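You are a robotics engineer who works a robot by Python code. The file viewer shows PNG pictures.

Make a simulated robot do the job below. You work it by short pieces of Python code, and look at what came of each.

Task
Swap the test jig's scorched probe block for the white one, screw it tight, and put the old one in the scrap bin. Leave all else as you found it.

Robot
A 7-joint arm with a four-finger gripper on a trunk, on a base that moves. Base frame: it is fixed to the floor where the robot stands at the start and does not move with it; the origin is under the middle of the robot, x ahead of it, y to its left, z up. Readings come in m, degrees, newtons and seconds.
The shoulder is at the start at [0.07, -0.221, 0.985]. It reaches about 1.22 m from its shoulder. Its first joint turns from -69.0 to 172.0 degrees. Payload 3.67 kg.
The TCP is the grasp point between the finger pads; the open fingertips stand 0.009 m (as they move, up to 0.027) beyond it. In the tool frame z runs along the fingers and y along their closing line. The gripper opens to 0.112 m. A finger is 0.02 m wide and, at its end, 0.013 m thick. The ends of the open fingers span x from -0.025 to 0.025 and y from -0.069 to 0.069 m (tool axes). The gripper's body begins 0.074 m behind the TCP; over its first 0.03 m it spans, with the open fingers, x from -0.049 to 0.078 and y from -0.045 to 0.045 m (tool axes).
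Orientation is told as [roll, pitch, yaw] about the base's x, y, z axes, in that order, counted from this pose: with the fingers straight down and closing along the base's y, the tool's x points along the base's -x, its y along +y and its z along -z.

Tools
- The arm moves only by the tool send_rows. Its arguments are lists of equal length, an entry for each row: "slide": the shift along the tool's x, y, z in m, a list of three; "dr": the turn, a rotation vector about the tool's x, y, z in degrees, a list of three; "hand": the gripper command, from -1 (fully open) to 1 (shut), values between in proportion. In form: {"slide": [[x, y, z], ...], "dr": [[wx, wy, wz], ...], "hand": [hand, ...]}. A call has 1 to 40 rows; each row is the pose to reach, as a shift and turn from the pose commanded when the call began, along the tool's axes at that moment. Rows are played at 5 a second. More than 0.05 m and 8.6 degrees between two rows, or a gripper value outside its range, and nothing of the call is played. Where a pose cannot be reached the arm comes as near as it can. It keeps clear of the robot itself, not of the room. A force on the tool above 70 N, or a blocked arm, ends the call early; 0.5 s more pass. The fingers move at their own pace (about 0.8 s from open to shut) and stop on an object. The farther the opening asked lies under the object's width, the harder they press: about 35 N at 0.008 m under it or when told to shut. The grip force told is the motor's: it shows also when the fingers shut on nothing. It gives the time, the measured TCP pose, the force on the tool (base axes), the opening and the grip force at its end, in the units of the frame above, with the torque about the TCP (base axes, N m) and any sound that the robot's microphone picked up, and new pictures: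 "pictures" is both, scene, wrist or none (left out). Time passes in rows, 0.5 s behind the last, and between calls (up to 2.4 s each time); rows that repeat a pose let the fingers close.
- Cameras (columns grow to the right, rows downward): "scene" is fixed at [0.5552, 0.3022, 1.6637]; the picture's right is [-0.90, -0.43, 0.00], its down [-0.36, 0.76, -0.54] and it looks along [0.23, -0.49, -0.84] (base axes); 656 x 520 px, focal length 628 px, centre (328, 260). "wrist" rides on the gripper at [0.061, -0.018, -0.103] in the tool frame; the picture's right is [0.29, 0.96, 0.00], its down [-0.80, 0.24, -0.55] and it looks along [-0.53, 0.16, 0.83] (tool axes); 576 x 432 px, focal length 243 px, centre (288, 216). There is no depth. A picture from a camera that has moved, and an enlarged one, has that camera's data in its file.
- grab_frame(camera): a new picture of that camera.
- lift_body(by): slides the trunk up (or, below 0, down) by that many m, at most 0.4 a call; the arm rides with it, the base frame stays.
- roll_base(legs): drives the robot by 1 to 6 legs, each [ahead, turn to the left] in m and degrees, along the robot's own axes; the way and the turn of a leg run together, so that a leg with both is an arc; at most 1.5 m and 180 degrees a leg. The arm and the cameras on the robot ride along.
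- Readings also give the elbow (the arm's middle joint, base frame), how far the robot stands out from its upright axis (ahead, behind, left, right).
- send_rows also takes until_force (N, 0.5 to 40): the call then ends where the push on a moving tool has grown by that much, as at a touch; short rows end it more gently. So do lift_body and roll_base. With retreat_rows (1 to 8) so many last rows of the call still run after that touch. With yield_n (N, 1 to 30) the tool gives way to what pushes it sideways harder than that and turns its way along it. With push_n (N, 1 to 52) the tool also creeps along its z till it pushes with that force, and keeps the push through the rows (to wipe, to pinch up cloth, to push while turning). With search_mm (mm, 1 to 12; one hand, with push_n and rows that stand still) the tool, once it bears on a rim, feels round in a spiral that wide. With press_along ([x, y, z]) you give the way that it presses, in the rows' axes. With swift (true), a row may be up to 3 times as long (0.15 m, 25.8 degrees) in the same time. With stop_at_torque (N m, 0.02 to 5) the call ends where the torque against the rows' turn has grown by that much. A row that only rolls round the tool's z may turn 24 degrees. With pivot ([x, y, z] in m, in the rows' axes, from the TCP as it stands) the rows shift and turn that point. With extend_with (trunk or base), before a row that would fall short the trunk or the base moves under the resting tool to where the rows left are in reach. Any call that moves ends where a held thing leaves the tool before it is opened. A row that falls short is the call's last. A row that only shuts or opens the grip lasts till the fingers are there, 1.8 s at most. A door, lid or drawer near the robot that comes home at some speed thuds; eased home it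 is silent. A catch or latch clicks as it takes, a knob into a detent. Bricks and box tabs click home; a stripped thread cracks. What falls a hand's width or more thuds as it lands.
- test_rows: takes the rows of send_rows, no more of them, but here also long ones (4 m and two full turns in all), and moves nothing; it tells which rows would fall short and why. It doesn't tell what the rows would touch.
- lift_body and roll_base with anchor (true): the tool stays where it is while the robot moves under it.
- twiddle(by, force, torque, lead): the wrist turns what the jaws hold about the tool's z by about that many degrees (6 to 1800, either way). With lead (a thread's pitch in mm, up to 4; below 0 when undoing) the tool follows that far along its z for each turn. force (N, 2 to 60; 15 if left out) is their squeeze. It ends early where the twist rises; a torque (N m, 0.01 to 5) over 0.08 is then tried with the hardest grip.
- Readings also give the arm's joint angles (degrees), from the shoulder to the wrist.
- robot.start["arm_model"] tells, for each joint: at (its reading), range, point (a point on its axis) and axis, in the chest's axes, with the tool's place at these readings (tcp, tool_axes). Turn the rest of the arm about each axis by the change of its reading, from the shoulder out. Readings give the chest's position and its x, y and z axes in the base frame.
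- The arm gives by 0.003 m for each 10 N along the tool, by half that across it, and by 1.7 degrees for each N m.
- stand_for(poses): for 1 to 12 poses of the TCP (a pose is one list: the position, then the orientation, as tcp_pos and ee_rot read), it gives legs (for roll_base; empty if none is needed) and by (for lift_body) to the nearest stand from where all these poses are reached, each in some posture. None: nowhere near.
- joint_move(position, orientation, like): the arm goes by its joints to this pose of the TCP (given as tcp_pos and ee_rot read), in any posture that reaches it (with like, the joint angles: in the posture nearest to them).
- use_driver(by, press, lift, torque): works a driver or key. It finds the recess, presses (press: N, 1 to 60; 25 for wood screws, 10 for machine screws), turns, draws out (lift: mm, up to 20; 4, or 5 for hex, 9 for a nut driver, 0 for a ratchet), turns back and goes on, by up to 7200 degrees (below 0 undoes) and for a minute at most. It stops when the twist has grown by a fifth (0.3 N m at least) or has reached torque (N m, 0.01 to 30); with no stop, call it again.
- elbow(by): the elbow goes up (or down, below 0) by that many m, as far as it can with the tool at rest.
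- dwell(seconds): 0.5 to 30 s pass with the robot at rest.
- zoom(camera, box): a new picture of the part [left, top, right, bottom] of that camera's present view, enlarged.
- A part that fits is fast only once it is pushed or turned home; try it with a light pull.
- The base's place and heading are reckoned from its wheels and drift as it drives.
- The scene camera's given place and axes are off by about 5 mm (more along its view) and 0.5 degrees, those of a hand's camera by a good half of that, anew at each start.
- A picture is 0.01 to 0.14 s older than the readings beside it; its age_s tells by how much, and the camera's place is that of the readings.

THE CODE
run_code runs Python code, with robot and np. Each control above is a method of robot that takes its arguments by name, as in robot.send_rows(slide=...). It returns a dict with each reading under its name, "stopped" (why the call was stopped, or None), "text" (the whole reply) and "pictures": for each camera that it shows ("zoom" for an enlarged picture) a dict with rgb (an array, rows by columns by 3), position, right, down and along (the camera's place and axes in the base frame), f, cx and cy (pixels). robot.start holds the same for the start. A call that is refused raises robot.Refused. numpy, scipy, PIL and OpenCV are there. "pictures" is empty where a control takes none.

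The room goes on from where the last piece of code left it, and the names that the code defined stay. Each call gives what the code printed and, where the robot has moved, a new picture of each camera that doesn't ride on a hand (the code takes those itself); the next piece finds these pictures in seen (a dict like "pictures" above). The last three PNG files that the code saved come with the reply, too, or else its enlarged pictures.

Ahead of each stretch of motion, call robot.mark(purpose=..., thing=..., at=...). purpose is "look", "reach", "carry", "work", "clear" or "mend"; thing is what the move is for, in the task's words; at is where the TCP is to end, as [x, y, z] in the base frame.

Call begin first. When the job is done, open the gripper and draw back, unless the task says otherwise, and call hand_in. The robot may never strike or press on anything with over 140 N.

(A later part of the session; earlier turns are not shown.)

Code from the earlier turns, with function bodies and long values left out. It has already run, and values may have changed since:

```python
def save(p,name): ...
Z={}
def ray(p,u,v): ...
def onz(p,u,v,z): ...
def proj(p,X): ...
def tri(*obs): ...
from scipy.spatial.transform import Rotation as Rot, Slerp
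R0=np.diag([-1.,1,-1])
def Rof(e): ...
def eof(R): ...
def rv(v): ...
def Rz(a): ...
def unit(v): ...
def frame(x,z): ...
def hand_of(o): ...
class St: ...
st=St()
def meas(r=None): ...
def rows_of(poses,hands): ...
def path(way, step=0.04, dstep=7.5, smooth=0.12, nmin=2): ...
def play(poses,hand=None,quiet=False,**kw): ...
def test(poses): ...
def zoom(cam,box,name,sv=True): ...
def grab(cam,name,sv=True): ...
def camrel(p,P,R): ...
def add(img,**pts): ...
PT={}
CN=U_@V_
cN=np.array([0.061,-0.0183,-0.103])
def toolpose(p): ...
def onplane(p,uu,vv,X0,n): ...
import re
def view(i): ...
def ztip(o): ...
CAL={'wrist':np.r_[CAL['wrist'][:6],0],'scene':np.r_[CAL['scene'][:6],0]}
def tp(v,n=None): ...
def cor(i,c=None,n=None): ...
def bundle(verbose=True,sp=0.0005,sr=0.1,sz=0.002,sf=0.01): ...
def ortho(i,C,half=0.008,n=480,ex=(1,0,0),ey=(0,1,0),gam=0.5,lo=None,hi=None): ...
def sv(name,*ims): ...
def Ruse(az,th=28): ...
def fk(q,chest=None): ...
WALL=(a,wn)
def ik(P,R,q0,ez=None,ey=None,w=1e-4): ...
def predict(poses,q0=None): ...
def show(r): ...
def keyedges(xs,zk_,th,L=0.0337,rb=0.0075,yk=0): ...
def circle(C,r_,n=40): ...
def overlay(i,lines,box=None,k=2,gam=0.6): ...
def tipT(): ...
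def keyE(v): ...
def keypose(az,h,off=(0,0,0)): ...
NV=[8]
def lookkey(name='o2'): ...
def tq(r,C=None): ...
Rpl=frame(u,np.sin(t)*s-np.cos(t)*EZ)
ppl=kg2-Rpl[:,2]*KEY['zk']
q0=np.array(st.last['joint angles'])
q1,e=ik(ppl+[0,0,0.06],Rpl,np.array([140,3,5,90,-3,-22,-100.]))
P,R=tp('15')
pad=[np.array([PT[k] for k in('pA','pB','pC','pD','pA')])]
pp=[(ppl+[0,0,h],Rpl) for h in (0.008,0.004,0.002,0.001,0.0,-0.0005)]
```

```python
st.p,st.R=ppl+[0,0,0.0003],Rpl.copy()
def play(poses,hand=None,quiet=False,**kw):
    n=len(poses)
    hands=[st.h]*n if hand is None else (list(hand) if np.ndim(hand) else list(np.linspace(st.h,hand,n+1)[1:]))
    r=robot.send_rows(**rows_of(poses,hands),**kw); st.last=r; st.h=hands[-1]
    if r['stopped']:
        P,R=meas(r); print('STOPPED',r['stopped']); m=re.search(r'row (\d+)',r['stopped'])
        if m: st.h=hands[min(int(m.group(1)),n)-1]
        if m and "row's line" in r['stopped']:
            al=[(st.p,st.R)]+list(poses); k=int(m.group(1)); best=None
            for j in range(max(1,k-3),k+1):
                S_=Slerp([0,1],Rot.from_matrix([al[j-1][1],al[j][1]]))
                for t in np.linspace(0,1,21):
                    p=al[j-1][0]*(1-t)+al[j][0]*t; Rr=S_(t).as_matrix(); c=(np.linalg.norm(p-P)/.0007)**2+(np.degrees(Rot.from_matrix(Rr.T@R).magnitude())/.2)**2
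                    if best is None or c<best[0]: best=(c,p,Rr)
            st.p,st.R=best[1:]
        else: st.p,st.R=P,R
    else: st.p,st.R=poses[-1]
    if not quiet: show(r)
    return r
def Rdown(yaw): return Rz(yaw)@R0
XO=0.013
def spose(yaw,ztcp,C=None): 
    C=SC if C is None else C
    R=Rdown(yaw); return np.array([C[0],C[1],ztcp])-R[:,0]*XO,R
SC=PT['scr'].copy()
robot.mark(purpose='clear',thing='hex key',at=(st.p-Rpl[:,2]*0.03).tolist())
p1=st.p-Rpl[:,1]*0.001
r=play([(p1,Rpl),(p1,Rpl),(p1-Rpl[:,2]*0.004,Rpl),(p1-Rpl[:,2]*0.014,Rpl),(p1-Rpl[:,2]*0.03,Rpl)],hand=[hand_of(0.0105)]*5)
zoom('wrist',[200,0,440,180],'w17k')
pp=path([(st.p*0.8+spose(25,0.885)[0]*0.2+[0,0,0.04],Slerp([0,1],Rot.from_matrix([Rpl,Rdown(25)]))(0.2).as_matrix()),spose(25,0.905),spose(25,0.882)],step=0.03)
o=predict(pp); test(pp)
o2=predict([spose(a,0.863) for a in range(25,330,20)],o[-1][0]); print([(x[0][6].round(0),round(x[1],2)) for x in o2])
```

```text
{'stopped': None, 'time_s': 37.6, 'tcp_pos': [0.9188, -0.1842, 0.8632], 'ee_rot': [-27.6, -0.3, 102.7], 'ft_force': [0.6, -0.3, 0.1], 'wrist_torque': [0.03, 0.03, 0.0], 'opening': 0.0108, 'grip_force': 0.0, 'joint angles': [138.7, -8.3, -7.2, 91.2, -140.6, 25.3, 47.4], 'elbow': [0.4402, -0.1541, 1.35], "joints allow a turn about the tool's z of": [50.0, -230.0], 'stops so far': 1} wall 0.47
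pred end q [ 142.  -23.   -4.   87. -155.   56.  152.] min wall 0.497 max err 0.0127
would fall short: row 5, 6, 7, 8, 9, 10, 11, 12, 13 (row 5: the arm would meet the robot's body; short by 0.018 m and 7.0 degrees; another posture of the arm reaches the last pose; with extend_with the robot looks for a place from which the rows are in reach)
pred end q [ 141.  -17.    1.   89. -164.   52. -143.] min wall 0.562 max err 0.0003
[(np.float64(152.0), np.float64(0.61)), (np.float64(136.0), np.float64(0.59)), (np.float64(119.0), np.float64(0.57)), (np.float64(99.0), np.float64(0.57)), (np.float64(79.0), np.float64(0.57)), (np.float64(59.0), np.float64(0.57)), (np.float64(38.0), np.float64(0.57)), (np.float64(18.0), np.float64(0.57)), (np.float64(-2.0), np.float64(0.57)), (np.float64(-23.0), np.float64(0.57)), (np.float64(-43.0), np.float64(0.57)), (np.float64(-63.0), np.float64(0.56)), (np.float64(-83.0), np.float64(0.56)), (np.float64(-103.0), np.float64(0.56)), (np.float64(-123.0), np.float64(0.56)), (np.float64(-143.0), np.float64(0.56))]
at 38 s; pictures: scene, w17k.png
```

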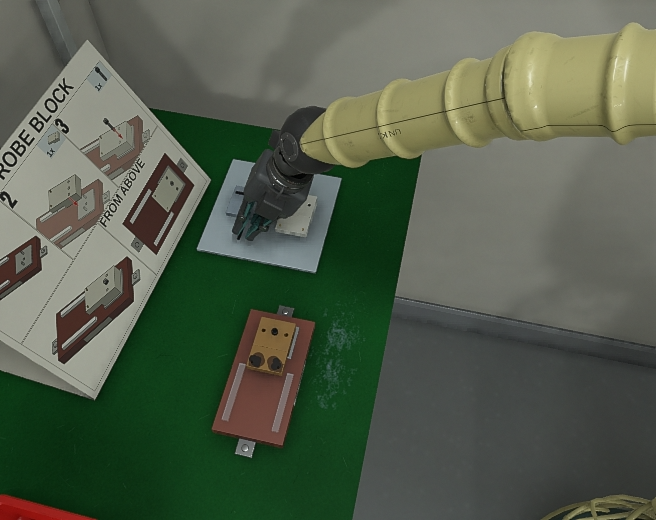

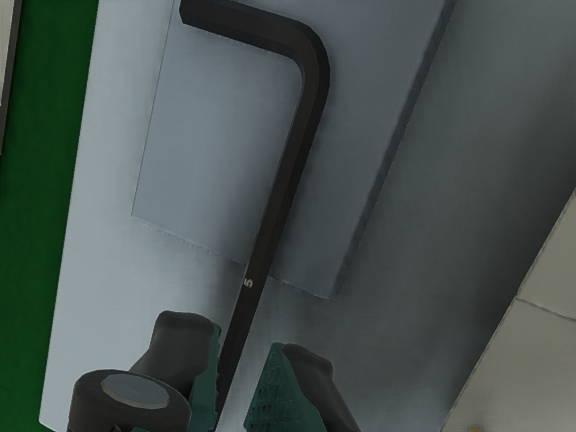

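```python
q0=np.array(st.last['joint angles'])
for yaw in (-135,):
    q1,e=ik(*spose(yaw,0.93),np.array([145,-5,10,90,-10,-55,150.])); print(q1,e)
qa,e=ik(st.p+[-0.02,0.01,0.07],st.R,q0)
for qs in (q0,qa):
  print()
  for a in np.linspace(0,1,11):
    p,R,pts,_=fk(qs*(1-a)+q1*a); print(p,min((p+R@[x,0,0.027])[2] for x in(-.025,.025)).round(3),(p+R@[0.1,-0.02,-0.1]).round(3),round((pts[3]-WALL[0])@WALL[1],3))
o2=predict([spose(a,0.863) for a in range(-135,180,20)],q1); print([(x[0][6].round(0),round(x[1],2)) for x in o2])
```

```text
[145.6433  -4.9604  14.6679  89.9801  -5.1084 -55.6771 152.7774] 2.619993349703848e-07

[ 0.9191 -0.183   0.8633] 0.839 [ 0.913 -0.287  0.961] 0.474
[ 0.9505 -0.1625  0.8902] 0.863 [ 0.896 -0.276  0.958] 0.474
[ 0.9732 -0.1545  0.9166] 0.886 [ 0.877 -0.254  0.95 ] 0.473
[ 0.9852 -0.1559  0.9378] 0.904 [ 0.858 -0.221  0.942] 0.472
[ 0.9855 -0.1619  0.9506] 0.914 [ 0.844 -0.179  0.938] 0.472
[ 0.974 -0.167  0.954] 0.918 [ 0.836 -0.131  0.942] 0.471
[ 0.9515 -0.1659  0.9492] 0.915 [ 0.835 -0.084  0.953] 0.471
[ 0.9195 -0.1541  0.9395] 0.908 [ 0.838 -0.041  0.971] 0.47
[ 0.8802 -0.1294  0.9295] 0.9 [ 0.843 -0.006  0.992] 0.47
[ 0.8361 -0.0914  0.9246] 0.897 [0.847 0.021 1.012] 0.469
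[ 0.7898 -0.0422  0.93  ] 0.903 [0.846 0.043 1.03 ] 0.469

[ 0.8989 -0.1733  0.9323] 0.908 [ 0.894 -0.277  1.03 ] 0.504
[ 0.9333 -0.1491  0.9531] 0.926 [ 0.881 -0.264  1.02 ] 0.5
[ 0.9596 -0.1389  0.9744] 0.943 [ 0.866 -0.243  1.004] 0.497
[ 0.9754 -0.14    0.9905] 0.956 [ 0.851 -0.21   0.989] 0.493
[ 0.9795 -0.1475  0.9976] 0.962 [ 0.84  -0.169  0.979] 0.49
[ 0.9714 -0.1554  0.9942] 0.958 [ 0.834 -0.123  0.975] 0.486
[ 0.9515 -0.1577  0.9815] 0.947 [ 0.833 -0.078  0.98 ] 0.483
[ 0.921  -0.1493  0.9631] 0.932 [ 0.837 -0.037  0.991] 0.479
[ 0.882  -0.1272  0.9443] 0.916 [ 0.842 -0.004  1.005] 0.476
[ 0.8373 -0.0907  0.9313] 0.904 [0.847 0.022 1.019] 0.472
[ 0.7898 -0.0422  0.93  ] 0.903 [0.846 0.043 1.03 ] 0.469
pred end q [ 115.   26.   65.   92.  -67.  -77. -106.] min wall 0.199 max err 0.0
[(np.float64(153.0), np.float64(0.47)), (np.float64(138.0), np.float64(0.44)), (np.float64(123.0), np.float64(0.4)), (np.float64(107.0), np.float64(0.38)), (np.float64(91.0), np.float64(0.35)), (np.float64(74.0), np.float64(0.33)), (np.float64(58.0), np.float64(0.31)), (np.float64(40.0), np.float64(0.29)), (np.float64(23.0), np.float64(0.28)), (np.float64(5.0), np.float64(0.26)), (np.float64(-13.0), np.float64(0.25)), (np.float64(-31.0), np.float64(0.24)), (np.float64(-49.0), np.float64(0.23)), (np.float64(-68.0), np.float64(0.22)), (np.float64(-87.0), np.float64(0.21)), (np.float64(-106.0), np.float64(0.2))]
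at 38 s; pictures: none, as the robot has not moved
```

```python
robot.mark(purpose='reach',thing='screw head',at=spose(-135,0.863)[0].tolist())
pp=path([(st.p+[-0.025,0.0,0.06],st.R)],step=0.03); test(pp)
r=play(pp,hand=hand_of(0.018),quiet=True)
p,R=spose(-135,0.925)
r=robot.joint_move(position=p.tolist(),orientation=eof(R).tolist(),like=[145.6,-4,15.5,90,-6,-55.7,152.8]); st.last=r; st.p,st.R=p,R; show(r)
grab('wrist','w18'); zoom('wrist',[220,40,420,190],'w18j')
```

```text
every row is in reach
{'stopped': None, 'time_s': 43.9, 'tcp_pos': [0.7898, -0.0419, 0.9266], 'ee_rot': [0.3, 0.0, -135.0], 'ft_force': [0.5, -0.5, -0.3], 'wrist_torque': [0.0, 0.04, 0.02], 'opening': 0.0193, 'grip_force': 0.1, 'joint angles': [145.7, -6.4, 13.3, 90.1, -3.0, -55.1, 151.3], 'elbow': [0.3902, -0.154, 1.3903], 'stops so far': 1} wall 0.481
at 44 s; pictures: scene, w18.png, w18j.png
```

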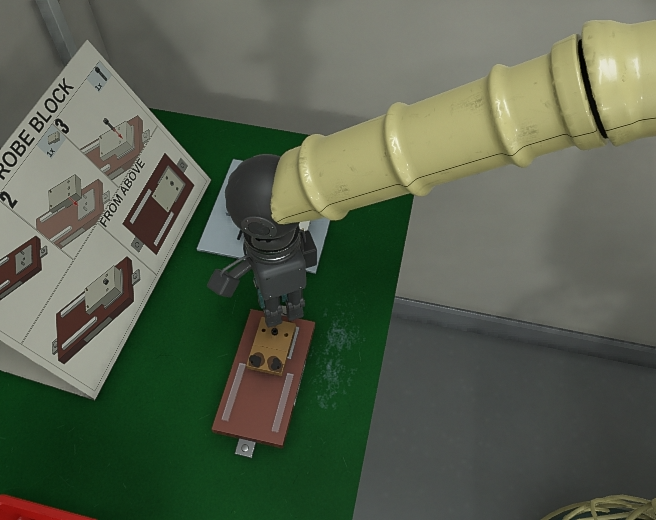

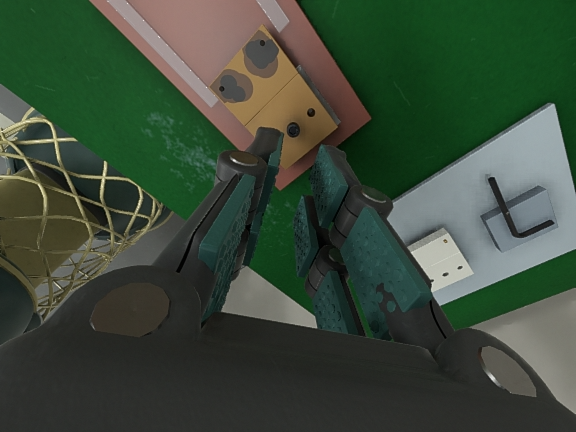

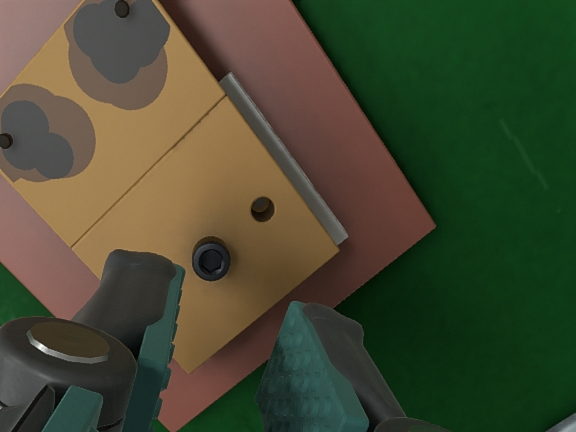

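```python
add('w18j',scr=(211,261.5),ohp=(262.5,209.5),oA=(340,249),oB=(189,373),jA=(436,226)); cor('w18j'); bundle(False); print(PT['scr'],PT['ohp'],tp('18')[0]-st.p)
def camT(i):
    p=Z[i]; c=CAL['wrist']; C2=CN@rv(c[3:6]); return dict(position=cN+CN@c[:3],right=C2[:,0],down=C2[:,1],along=C2[:,2],f=p['f']*(1+c[6]),cx=p['cx'],cy=p['cy'])
e=tp('18')[0]-st.p
SC=PT['scr']-[e[0],e[1],0]
pp=path([spose(-135,0.870)],step=0.02); predict(pp)
r=play(pp)
zoom('wrist',[250,110,370,200],'w19s'); zoom('scene',[235,285,305,355],'s19s'); NV[0]=19
```

```text
cost 137.0467262233684 {'wrist': array([-0.0005,  0.0002,  0.0081, -0.0769,  0.0111,  0.0756, -0.0009]), 'scene': array([-0.0055, -0.0019,  0.0064, -0.3571,  0.2328, -0.3135, -0.0026])} [0.0003 0.0004 0.0007 0.0827 0.0944 0.0931 0.0025 0.0019 0.002  0.0072
 0.1215 0.1127 0.0678 0.0077] dz -0.0004256144528343471 0.0006648321300596527
{'0': array([-0.0001,  0.0002, -0.0003, -0.0515, -0.0368, -0.031 ]), '1': array([-0.0005, -0.001 ,  0.0006, -0.0706,  0.0574,  0.1085]), '18': array([ 0.    , -0.0006, -0.0001, -0.0432,  0.0159, -0.0402]), '2': array([ 0.0011,  0.0011, -0.0003,  0.0277,  0.0014, -0.053 ]), '3': array([ 0.0001,  0.0001, -0.0001,  0.0039, -0.001 , -0.0112]), '4': array([-0.0001,  0.0003,  0.0002,  0.0031, -0.0004, -0.001 ]), '6': array([-0.0007, -0.0002, -0.0003, -0.0281,  0.0349,  0.0248]), '7': array([ 0.0002,  0.0001,  0.0002,  0.0284,  0.0089, -0.0316])}
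[('s0jig', np.float64(0.27)), ('s0mat', np.float64(0.49)), ('w0mat', np.float64(0.63)), ('w18j', np.float64(0.47)), ('w1jig', np.float64(0.55)), ('w1mat', np.float64(0.42)), ('w2blk', np.float64(0.42)), ('w2pad', np.float64(0.46)), ('w3f', np.float64(0.03)), ('w4f', np.float64(0.06)), ('w6k', np.float64(0.32)), ('w7k', np.float64(0.44))]
[ 0.7993 -0.0326  0.8414] [ 0.8158 -0.0289  0.836 ] [0.     0.     0.0004]
pred end q [143.  -7.  13.  92.  -3. -50. 151.] min wall 0.479 max err 0.0
{'stopped': None, 'time_s': 45.2, 'tcp_pos': [0.7893, -0.0429, 0.8706], 'ee_rot': [0.3, 0.0, -135.0], 'ft_force': [-0.5, -0.1, -0.1], 'wrist_torque': [-0.02, -0.02, 0.0], 'opening': 0.0193, 'grip_force': 0.0, 'joint angles': [142.3, -6.7, 13.1, 91.9, -3.9, -50.0, 151.8], 'elbow': [0.4101, -0.1555, 1.3712], "joints allow a turn about the tool's z of": [30.0, -360.0], 'stops so far': 1} wall 0.475
at 45 s; pictures: scene, w19s.png, s19s.png
```

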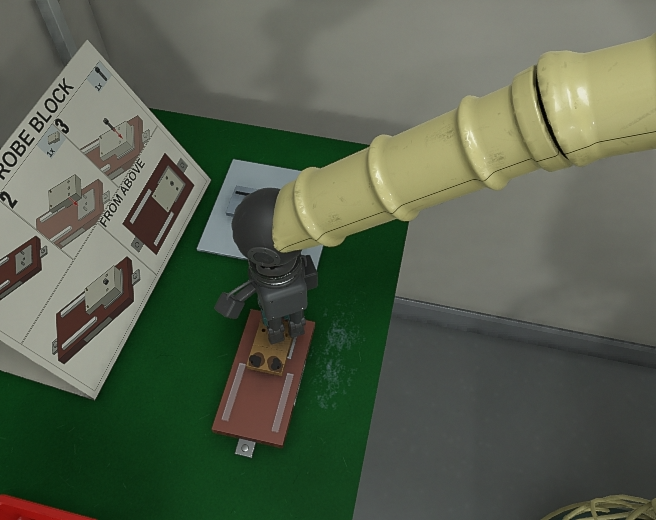

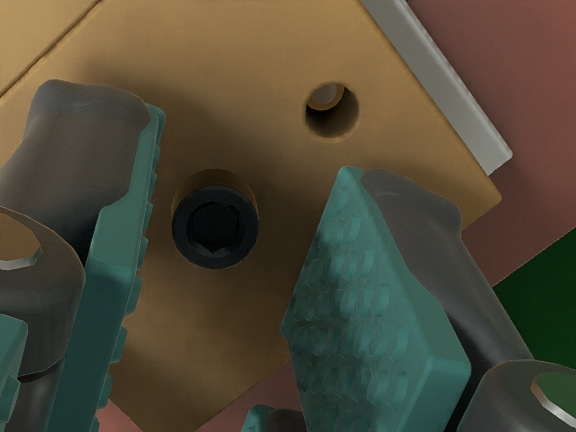

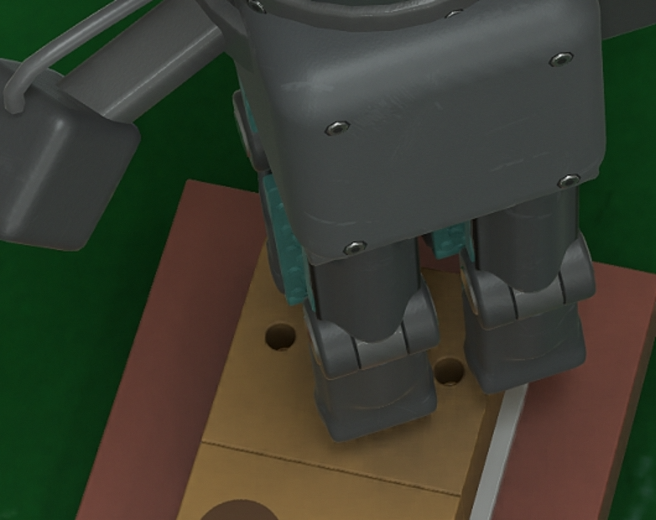

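```python
t_=onz(camT('w19s'),215.5,227,0.0288); print(t_, onz(camT('w19s'),331.5,109,0.0343), st.R.T@(PT['ohp']-st.p))
d=st.R@(t_-[XO,0,0]); SC=SC+[d[0],d[1],0]; print(SC)
r=play([spose(-135,z_) for z_ in (0.867,0.865,0.8637)],until_force=3)
r=play([(st.p,st.R)]*2,hand=[hand_of(0.006)]*2); tq(r)
zoom('wrist',[250,110,370,200],'w20s'); NV[0]=20
```

```text
[ 0.0137 -0.0007  0.0288] [0.0282 0.0082 0.0343] [0.0273 0.0092 0.034 ]
[ 0.7992 -0.0316  0.8414]
{'stopped': None, 'time_s': 46.1, 'tcp_pos': [0.7908, -0.043, 0.8643], 'ee_rot': [0.3, 0.0, -135.0], 'ft_force': [-0.6, 0.2, -0.2], 'wrist_torque': [-0.02, -0.02, -0.03], 'opening': 0.0193, 'grip_force': 0.0, 'joint angles': [141.9, -6.9, 13.0, 91.8, -3.8, -49.6, 151.8], 'elbow': [0.4163, -0.1527, 1.3702], "joints allow a turn about the tool's z of": [30.0, -360.0], 'stops so far': 1} wall 0.477
{'stopped': None, 'time_s': 46.8, 'tcp_pos': [0.7907, -0.0429, 0.864], 'ee_rot': [0.4, 0.0, -135.0], 'ft_force': [3.6, 1.4, 0.7], 'mean force': [1.13, -1.07, 0.23], 'wrist_torque': [0.04, -0.06, 0.02], 'opening': 0.0088, 'grip_force': 23.3, 'joint angles': [141.9, -7.0, 13.0, 91.9, -3.7, -49.5, 151.9], 'elbow': [0.4158, -0.1476, 1.3688], "joints allow a turn about the tool's z of": [30.0, -360.0], 'stops so far': 1} wall 0.482
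F [ 1.13 -1.07  0.23] Ftool [ 0.0424  1.5572 -0.2191] T about screw [ 0.0618 -0.0325  0.0408] az 45.0
at 47 s; pictures: scene, w20s.png
```

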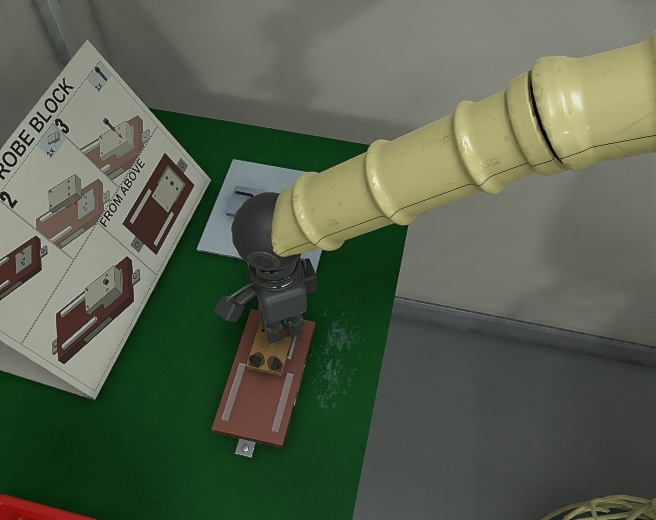

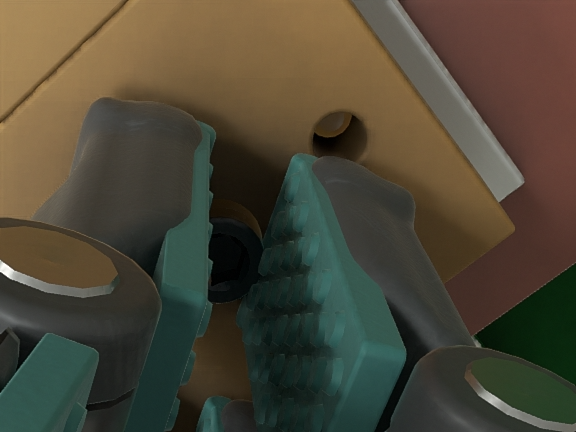

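```python
def spin(a,rise=0.,hand=None,step=22.,pre=0,post=(),dxy=(0,0),**kw):
    # a>0: anticlockwise from above, about the axis through tool x=XO
    n=int(np.ceil(abs(a)/step))+1; w=np.ones(n); w[0]=w[-1]=0.5; f=np.r_[np.zeros(pre),np.cumsum(w)/w.sum(),np.ones(len(post))]
    h=st.h if hand is None else hand; hands=[h]*(pre+n)+list(post)
    dv=st.R.T@np.array([dxy[0],dxy[1],rise])
    rows=dict(slide=[(dv*x).tolist() for x in f],dr=[[0,0,-a*x] for x in f],hand=hands,pivot=[XO,0,0])
    try: r=robot.send_rows(**rows,**kw)
    except robot.Refused as ex:
        print('refused',ex); r=robot.send_rows(**rows,swift=True,**kw)
    st.last=r; st.h=hands[-1]; piv=st.p+st.R[:,0]*XO
    if r['stopped']: print('STOPPED',r['stopped']); st.p,st.R=meas(r); st.h=h
    else: piv=piv+st.R@dv; st.R=st.R@rv([0,0,-a]); st.p=piv-st.R[:,0]*XO
    print('t',r['time_s'],'F',r['ft_force'],r.get('mean force'),'T',r['wrist_torque'],'o',r['opening'],r['grip_force'],'rot',r['ee_rot'],'q',r['joint angles'],'wall',round((np.array(r['elbow'])-WALL[0])@WALL[1],3),'dp',meas(r)[0]-st.p,[k+str(r[k]) for k in r if any(w_ in k for w_ in('sound','short','reach','leant','heard'))])
    return r
robot.mark(purpose='work',thing='unscrew the loosened screw by hand',at=spose(180,0.871)[0].tolist())
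r=spin(160,rise=0.00044)
zoom('wrist',[250,110,370,200],'w21s'); NV[0]=21
```

```text
refused row 1 steps farther than a row can; nothing moved
t 49.0 F [-2.1, -2.0, 1.3] None T [-0.1, 0.04, 0.04] o 0.0088 22.5 rot [-0.3, 0.1, 25.0] q [127.3, 15.2, 44.2, 87.7, -48.2, -64.5, 22.4] wall 0.284 dp [-0.0001 -0.0017 -0.0003] []
at 49 s; pictures: scene, w21s.png
```

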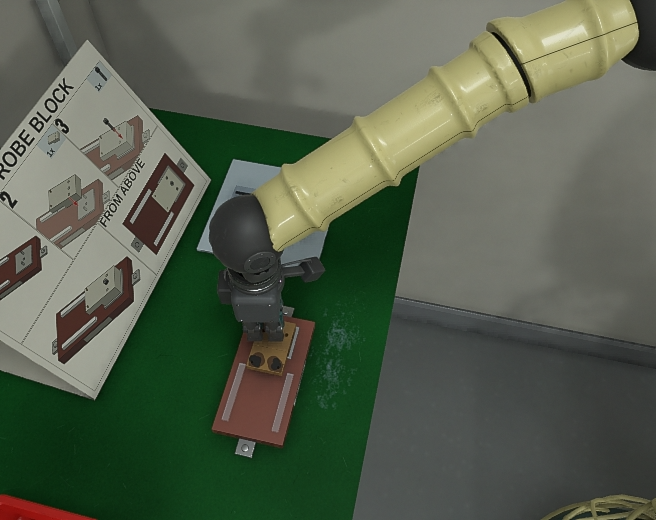

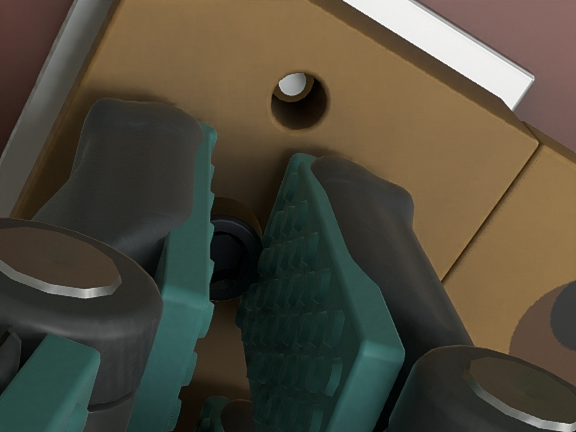

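```python
predict([spose(a,st.p[2]) for a in range(25,186,20)])
import inspect
def spin(a,rise=0.,hand=None,step=22.,pre=0,post=(),dxy=(0,0),**kw):
    n=int(np.ceil(abs(a)/step))+1; w=np.ones(n); w[0]=w[-1]=0.5; f=np.r_[np.zeros(pre),np.cumsum(w)/w.sum(),np.ones(len(post))]
    h=st.h if hand is None else hand; hands=[h]*(pre+n)+list(post)
    dv=st.R.T@np.array([dxy[0],dxy[1],rise])
    rows=dict(slide=[(dv*x).tolist() for x in f],dr=[[0,0,-a*x] for x in f],hand=hands,pivot=[XO,0,0])
    if step>8.6: kw['swift']=True
    r=robot.send_rows(**rows,**kw)
    st.last=r; st.h=hands[-1]; piv=st.p+st.R[:,0]*XO
    if r['stopped']: print('STOPPED',r['stopped']); st.p,st.R=meas(r); st.h=h
    else: piv=piv+st.R@dv; st.R=st.R@rv([0,0,-a]); st.p=piv-st.R[:,0]*XO
    print('t',r['time_s'],'F',r['ft_force'],r.get('mean force'),'T',r['wrist_torque'],'o',r['opening'],r['grip_force'],'rot',r['ee_rot'],'q',r['joint angles'],'wall',wall(),'dp',meas(r)[0]-st.p,[k+str(r[k]) for k in r if any(w_ in k for w_ in('sound','short','reach','leant','heard'))])
    return r
def wall(): return round((np.array(st.last['elbow'])-WALL[0])@WALL[1],3)
r=spin(150,rise=0.00042)
zoom('wrist',[250,110,370,200],'w22s'); NV[0]=22
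predict([spose(a,st.p[2]) for a in range(175,-136,-31)])
```

```text
pred end q [ 114.   26.   67.   92.  -68.  -78. -126.] min wall 0.193 max err 0.0
t 50.9 F [0.0, -3.8, 1.3] None T [-0.12, -0.02, -0.07] o 0.0088 22.2 rot [0.2, 0.3, 174.9] q [115.5, 25.6, 65.3, 92.0, -67.4, -77.3, -116.1] wall 0.2 dp [-0.0003 -0.0006  0.0008] []
pred end q [142.  -6.  14.  92.  -6. -50. 153.] min wall 0.198 max err 0.0
at 51 s; pictures: scene, w22s.png
```

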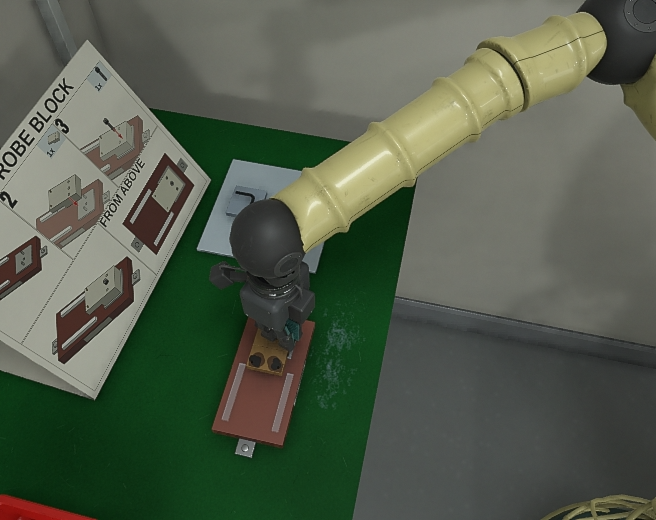

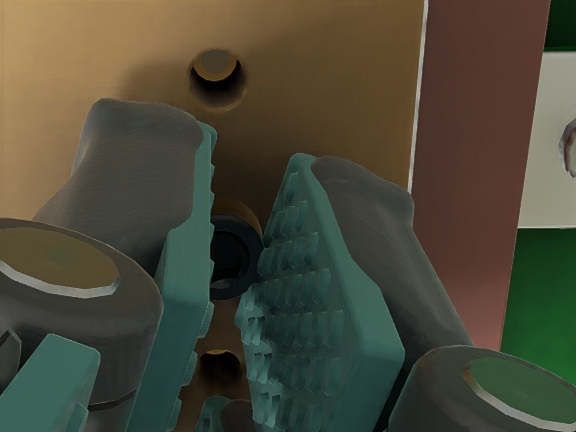

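```python
OPEN=hand_of(0.017); PINCH=hand_of(0.006); turned=45+310
r=spin(-310,hand=OPEN,pre=1,dxy=(-0.0001,-0.0005))
zoom('wrist',[250,110,370,200],'w23s'); NV[0]=23
def yawnow(): return eof(st.R)[2]
def safe(a):
    piv=st.p+st.R[:,0]*XO; o=predict([spose(yawnow()+x,piv[2],piv) for x in np.linspace(0,a,12)]); return min(x[1] for x in o)>0.14
if safe(330):
    r=spin(330,rise=330/360*0.001,hand=PINCH,pre=1); turned+=330
    zoom('wrist',[250,110,370,200],'w24s'); zoom('scene',[245,305,305,360],'s24s'); NV[0]=24
```

```text
t 55.0 F [0.1, 0.2, -0.9] None T [0.0, -0.01, 0.0] o 0.0174 0.0 rot [0.1, -0.1, -135.3] q [141.8, -6.6, 13.4, 91.7, -4.4, -49.8, 152.7] wall 0.479 dp [-0.0006  0.0008  0.0005] []
pred end q [ 113.   27.   68.   92.  -69.  -79. -136.] min wall 0.188 max err 0.0
t 59.1 F [-0.1, -2.3, 2.0] None T [-0.06, -0.01, -0.03] o 0.0089 10.2 rot [0.1, 0.1, -164.9] q [113.7, 26.8, 68.0, 92.1, -69.1, -79.2, -135.9] wall 0.188 dp [-0.0003 -0.0004  0.0025] []
at 59 s; pictures: scene, w23s.png, w24s.png, s24s.png
```

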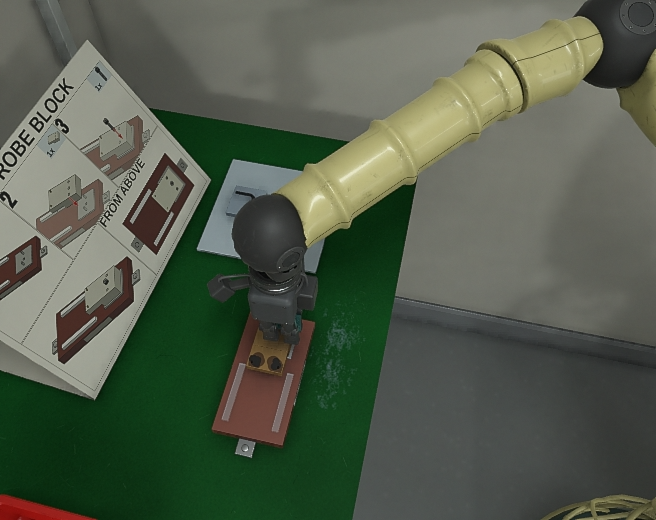

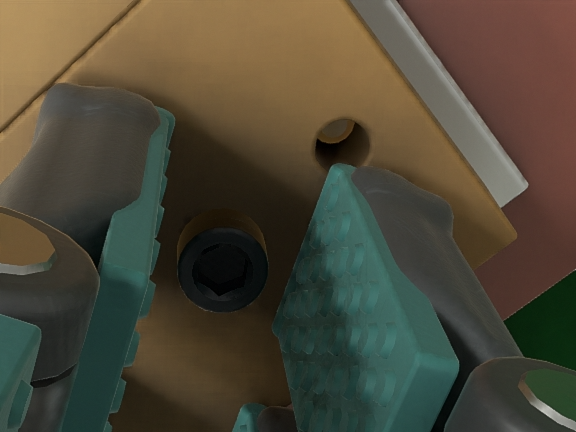

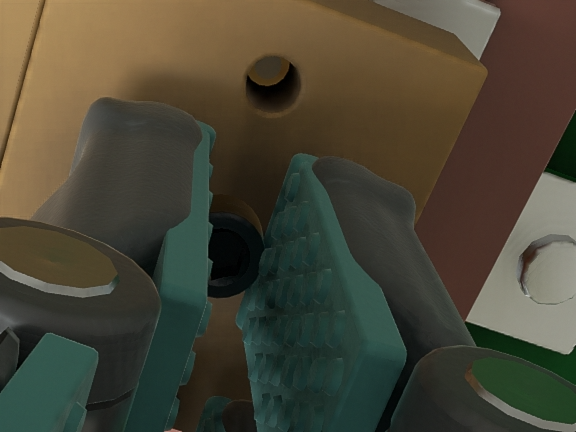

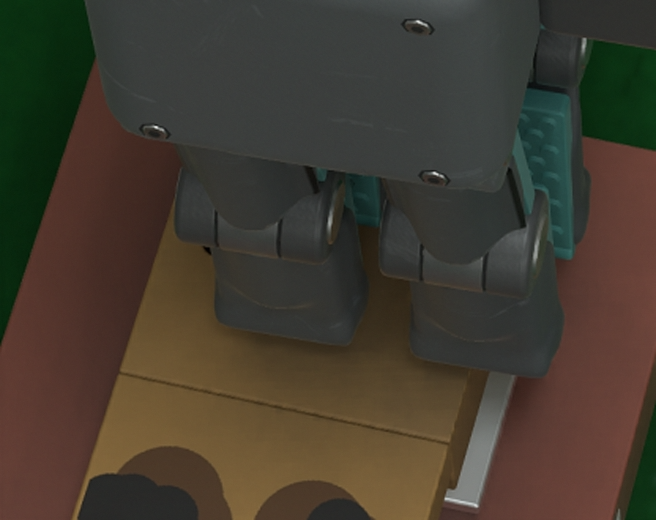

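```python
PINCH=hand_of(0.005)
def crop(i,box,k=2,gam=.5): return overlay(i,[],box,k,gam)
ims=[crop('w23s',(160,190,290,330)),crop('w24s',(160,190,290,330))]; extra=0
def stroke():
    global turned,extra
    r=spin(-330,hand=OPEN,pre=1,rise=-extra); extra=0.0015
    NV[0]+=1; zoom('wrist',[250,110,370,200],'w%ds'%NV[0],False); ims.append(crop('w%ds'%NV[0],(160,190,290,330)))
    if r['stopped'] or not safe(330): return None
    r=spin(330,rise=330/360*0.001+extra,hand=PINCH,pre=1); turned+=330
    NV[0]+=1; zoom('wrist',[250,110,370,200],'w%ds'%NV[0],False); ims.append(crop('w%ds'%NV[0],(160,190,290,330)))
    return r
for k in range(2):
    r=stroke()
    if r is None or r['stopped'] or r['ft_force'][2]>-1.2: break
print(turned); sv('o1',*ims)
```

```text
t 63.3 F [-0.4, -1.0, 1.0] None T [-0.02, 0.01, -0.02] o 0.0171 0.0 rot [0.2, 0.2, -135.2] q [141.7, -5.5, 14.5, 91.9, -6.4, -49.6, 154.0] wall 0.465 dp [ 0.0013 -0.0002 -0.0007] []
pred end q [ 113.   27.   69.   92.  -70.  -80. -135.] min wall 0.187 max err 0.0
t 67.9 F [-0.1, -2.8, -0.8] None T [-0.07, -0.01, -0.08] o 0.0086 19.5 rot [0.2, 0.1, -164.9] q [113.6, 26.9, 68.4, 92.2, -69.4, -79.5, -135.6] wall 0.186 dp [-0.0012 -0.0012 -0.0021] []
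1015
at 68 s; pictures: scene, o1.png
```

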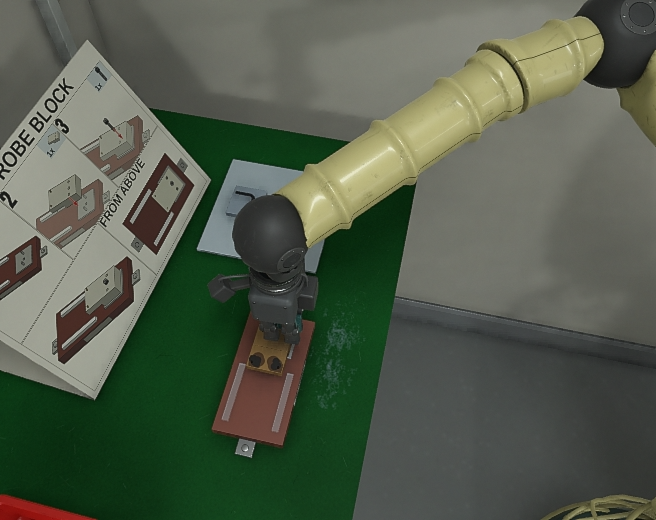

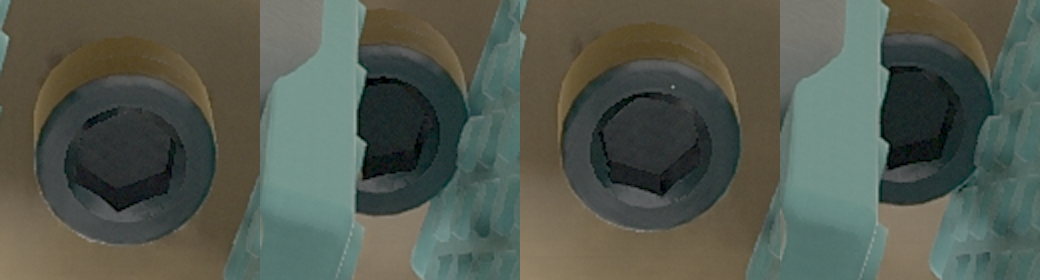

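```python
sv('o1',overlay('w23s',[],(140,60,560,340),2,.6)); sv('o2',overlay('w25s',[],(140,60,560,340),2,.6))
```

```text
at 68 s; pictures: o1.png, o2.png
```

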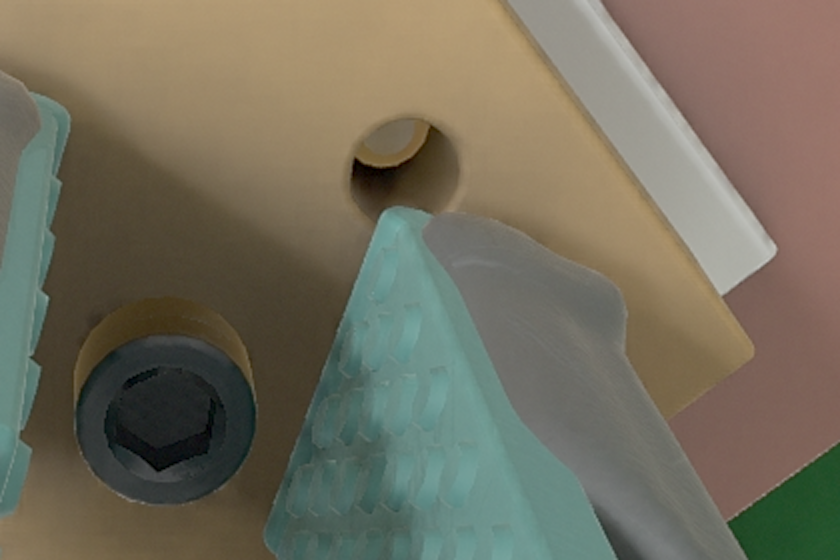

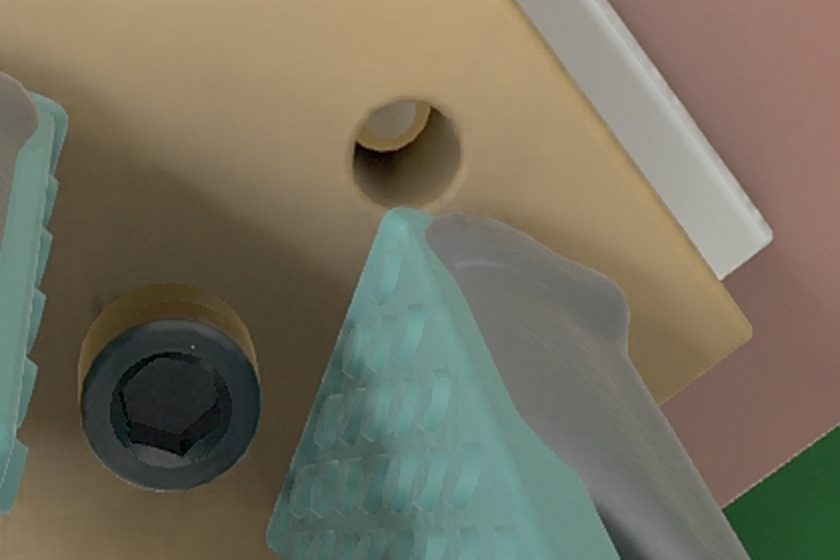

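```python
ims=[]
def stroke(ex=0.0025):
    global turned,extra
    r=spin(-330,hand=OPEN,pre=1,rise=-extra); extra=ex
    NV[0]+=1; zoom('wrist',[250,110,370,200],'w%ds'%NV[0],False); ims.append(crop('w%ds'%NV[0],(150,60,400,330),1))
    if r['stopped'] or not safe(330): return None
    r=spin(330,rise=0.00085+extra,hand=PINCH,pre=2); turned+=330
    return r
for k in range(4):
    r=stroke()
    if r is None or r['stopped'] or r['ft_force'][2]>-1.2: break
print(turned); sv('o1',*ims); NV[0]+=1; zoom('wrist',[250,110,370,200],'w%ds'%NV[0])
```

```text
t 72.2 F [-0.8, -0.1, 0.0] None T [0.01, 0.03, 0.01] o 0.0171 0.1 rot [0.1, 0.2, -135.2] q [141.5, -4.5, 15.5, 91.9, -8.0, -49.8, 155.3] wall 0.457 dp [-0.0003 -0.0001 -0.001 ] []
pred end q [ 113.   27.   69.   92.  -70.  -80. -135.] min wall 0.185 max err 0.0
t 76.4 F [-1.4, -4.6, -1.2] None T [-0.07, 0.04, -0.05] o 0.0087 14.4 rot [0.0, -0.2, -164.9] q [113.5, 26.8, 68.6, 91.9, -69.2, -79.9, -135.9] wall 0.188 dp [-0.0004 -0.0008 -0.0031] []
t 81.5 F [0.9, 0.7, -0.1] None T [0.02, -0.02, -0.01] o 0.0173 0.0 rot [0.3, 0.2, -135.4] q [141.8, -5.2, 14.7, 91.9, -6.8, -49.8, 154.6] wall 0.465 dp [ 0.0002 -0.0004 -0.0005] []
pred end q [ 113.   27.   69.   92.  -70.  -80. -135.] min wall 0.186 max err 0.0
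t 85.8 F [-1.3, -0.5, -1.8] None T [0.0, 0.08, 0.0] o 0.0091 12.8 rot [-0.1, -0.1, -164.9] q [113.3, 27.1, 68.9, 92.1, -69.2, -79.9, -135.9] wall 0.187 dp [ 0.0001 -0.0011 -0.0014] []
t 89.8 F [0.4, 0.7, -0.4] None T [0.01, 0.0, 0.02] o 0.0171 0.0 rot [-0.1, 0.3, -135.3] q [141.5, -4.3, 15.7, 91.8, -8.1, -50.1, 155.4] wall 0.456 dp [ 0.0014  0.0008 -0.0008] []
pred end q [ 113.   27.   70.   92.  -70.  -80. -135.] min wall 0.185 max err 0.0
t 94.0 F [-0.5, -2.2, -0.4] None T [-0.03, 0.02, -0.01] o 0.0089 12.8 rot [0.0, 0.1, -164.6] q [113.0, 27.1, 69.6, 92.1, -69.8, -80.4, -135.8] wall 0.188 dp [ 0.0001 -0.0012 -0.0005] []
2005
at 94 s; pictures: scene, o1.png, w30s.png
```

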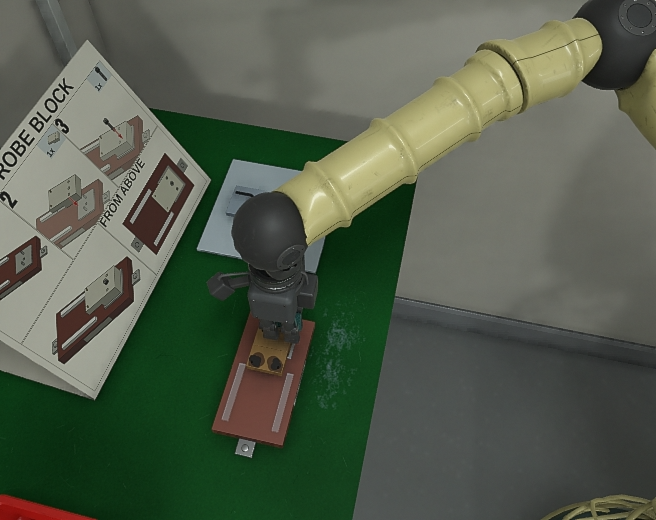

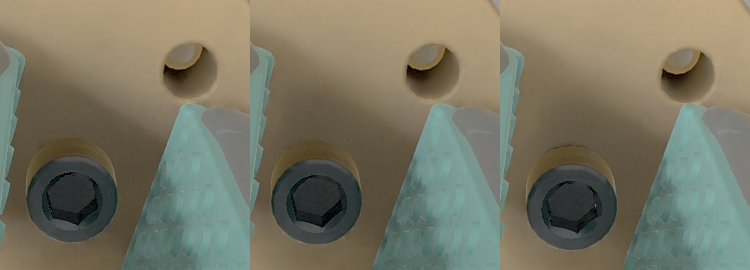

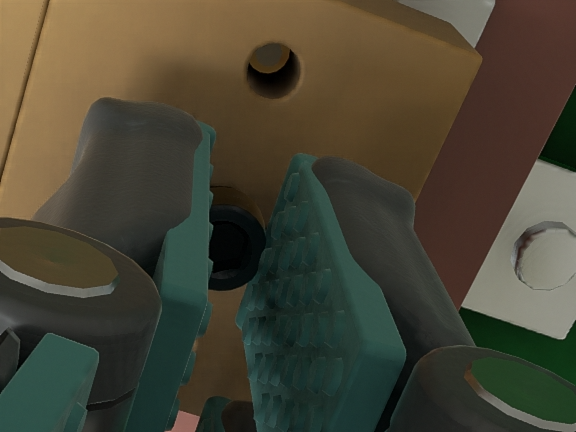

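```python
def vbot(i):
    im=np.asarray(Z[i]['rgb']).astype(float)[:,216:230].mean(1); c=im[:,0]-im[:,2]
    for v in range(262,360):
        if c[v:v+3].min()>10: return v
print([vbot('w%ds'%k) for k in range(20,31)])
ims=[]
for k in range(3):
    r=stroke()
    if r is None or r['stopped']: break
    NV[0]+=1; zoom('wrist',[250,110,370,200],'w%ds'%NV[0],False); ims.append(crop('w%ds'%NV[0],(150,60,400,330),1))
    a_,b_=vbot('w%ds'%(NV[0]-1)),vbot('w%ds'%NV[0]); print(a_,b_)
    if b_ is None or a_-b_<9 or np.linalg.norm(r['ft_force'])<1.2: break
print(turned); sv('o1',*ims)
```

```text
[303, 301, 301, 313, 298, 305, 292, 302, 304, 310, 290]
t 98.3 F [-0.4, -0.5, 0.0] None T [-0.03, 0.0, -0.04] o 0.0171 0.1 rot [0.0, 0.1, -135.0] q [141.5, -4.3, 15.8, 91.7, -8.4, -50.3, 155.4] wall 0.455 dp [-0.0001  0.0004 -0.0003] []
pred end q [ 113.   27.   70.   92.  -70.  -80. -135.] min wall 0.185 max err 0.0
t 102.6 F [-0.4, -0.4, 0.8] None T [-0.04, 0.01, 0.02] o 0.0088 12.7 rot [-0.2, 0.2, -165.0] q [113.2, 27.2, 69.4, 92.1, -69.6, -80.2, -135.6] wall 0.182 dp [-0.0001 -0.0016  0.0004] []
303 291
2335
at 103 s; pictures: scene, o1.png
```

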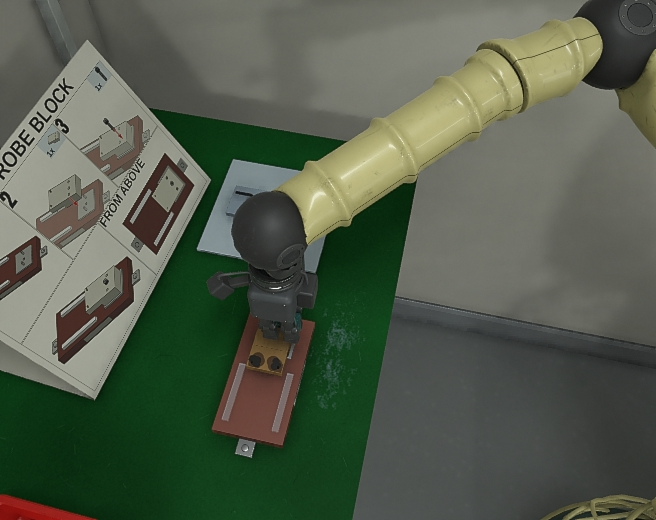

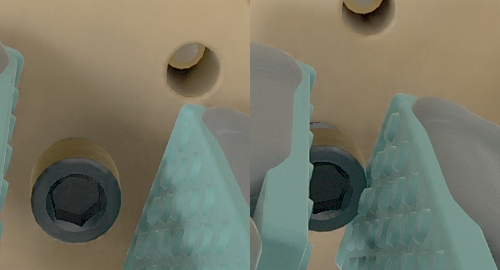

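```python
r=spin(-92,hand=OPEN,pre=1,rise=-extra-0.003); extra=0
NV[0]+=1; zoom('wrist',[250,110,370,200],'w%ds'%NV[0],False); zoom('scene',[245,305,305,360],'s%ds'%NV[0],False)
p=st.p.copy(); print(p)
r=play([(p,st.R)]*2,hand=[hand_of(0.003)]*2,quiet=True); tq(r)
r=play([(p+[0,0,h],st.R) for h in (0.001,0.002,0.003,0.003,0.003)],quiet=True); tq(r)
NV[0]+=1; zoom('wrist',[250,110,370,200],'w%ds'%NV[0],False); zoom('scene',[245,305,305,360],'s%ds'%NV[0],False)
sv('o1',*[crop('s%ds'%k,(100,50,560,450),1) for k in (NV[0]-1,NV[0])]); sv('o2',*[crop('w%ds'%k,(150,60,400,330),2) for k in (NV[0]-1,NV[0])])
```

```text
t 104.7 F [-0.3, -0.1, -1.1] None T [0.01, 0.0, -0.01] o 0.0169 0.0 rot [0.1, -0.1, 102.9] q [119.5, 21.9, 58.8, 89.8, -61.3, -73.0, -47.0] wall 0.226 dp [-0.0009 -0.      0.0003] []
[ 0.7962 -0.0195  0.8668]
F [-0.14  0.15  0.36] Ftool [-0.1787  0.1036 -0.3592] T about screw [ 0.0205 -0.0128  0.0213] az 282.9
F [-0.22  0.02  0.17] Ftool [-0.0688  0.2104 -0.1694] T about screw [0.0116 0.014  0.0127] az 282.8
at 107 s; pictures: scene, o1.png, o2.png
```

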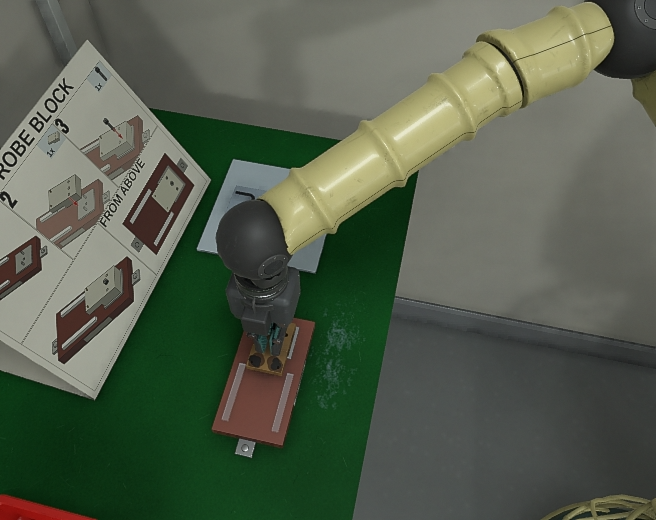

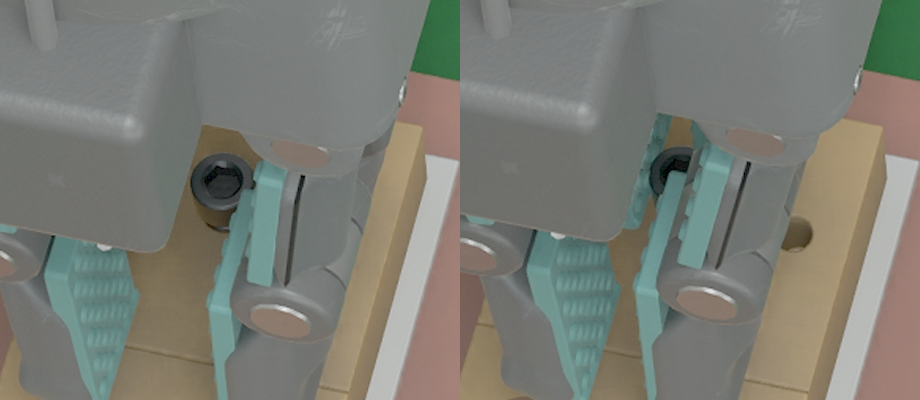

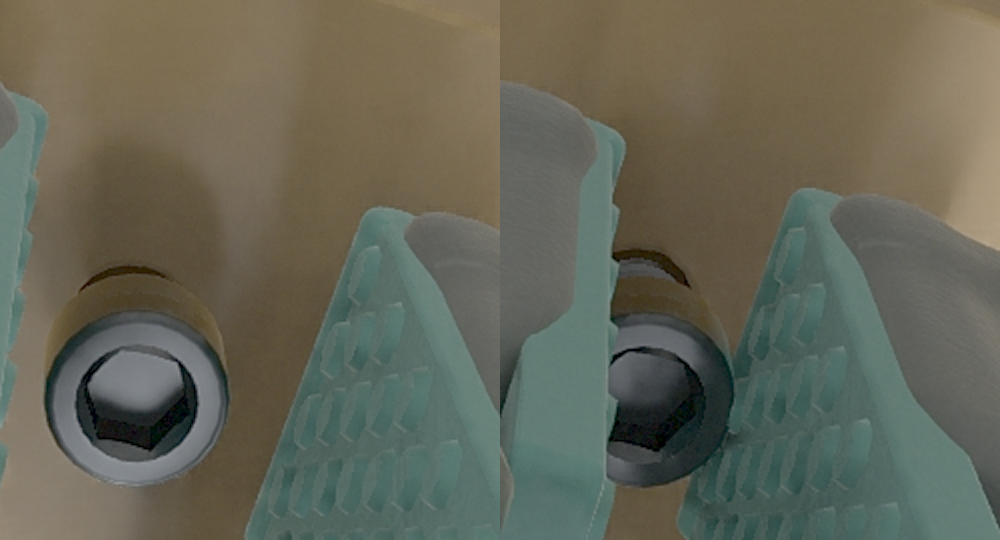

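```python
SC=st.p+st.R[:,0]*XO; print(SC)
Rb=Rdown(102.8); ub=Rb[:,0]
pb=np.array([SC[0],SC[1],0.849])-ub*0.004
robot.mark(purpose='reach',thing='scorched probe block',at=pb.tolist())
p=st.p-[0,0,0.003]
HW=hand_of(0.068)
pp=[(p,st.R),(p,st.R),(p*0.7+0.3*np.r_[pb[:2],p[2]],Rb),(p*0.3+0.7*np.r_[pb[:2],p[2]],Rb),(pb+[0,0,0.015],Rb),(pb+[0,0,0.007],Rb),(pb,Rb)]
predict(pp)
r=play(pp[:5],hand=[st.h]+[HW]*4,quiet=True); print(r['opening'])
if r['opening']>0.063: r=play(pp[5:],until_force=5)
NV[0]+=1; zoom('wrist',[140,60,460,300],'w%db'%NV[0]); zoom('scene',[225,290,325,390],'s%db'%NV[0]); print(NV)
```

```text
[ 0.7991 -0.0321  0.8698]
pred end q [119.  22.  58.  90. -62. -72. -47.] min wall 0.222 max err 0.0
0.0675
{'stopped': None, 'time_s': 109.8, 'tcp_pos': [0.7978, -0.028, 0.8484], 'ee_rot': [0.1, -0.2, 102.8], 'ft_force': [0.3, -0.7, 0.7], 'wrist_torque': [-0.03, 0.0, 0.02], 'opening': 0.0675, 'grip_force': 0.1, 'joint angles': [118.5, 22.6, 58.1, 90.2, -62.2, -71.9, -47.2], 'elbow': [0.5142, -0.3947, 1.2052], "joints allow a turn about the tool's z of": [260.0, -130.0], 'stops so far': 1} wall 0.219
[35]
at 110 s; pictures: scene, w35b.png, s35b.png
```

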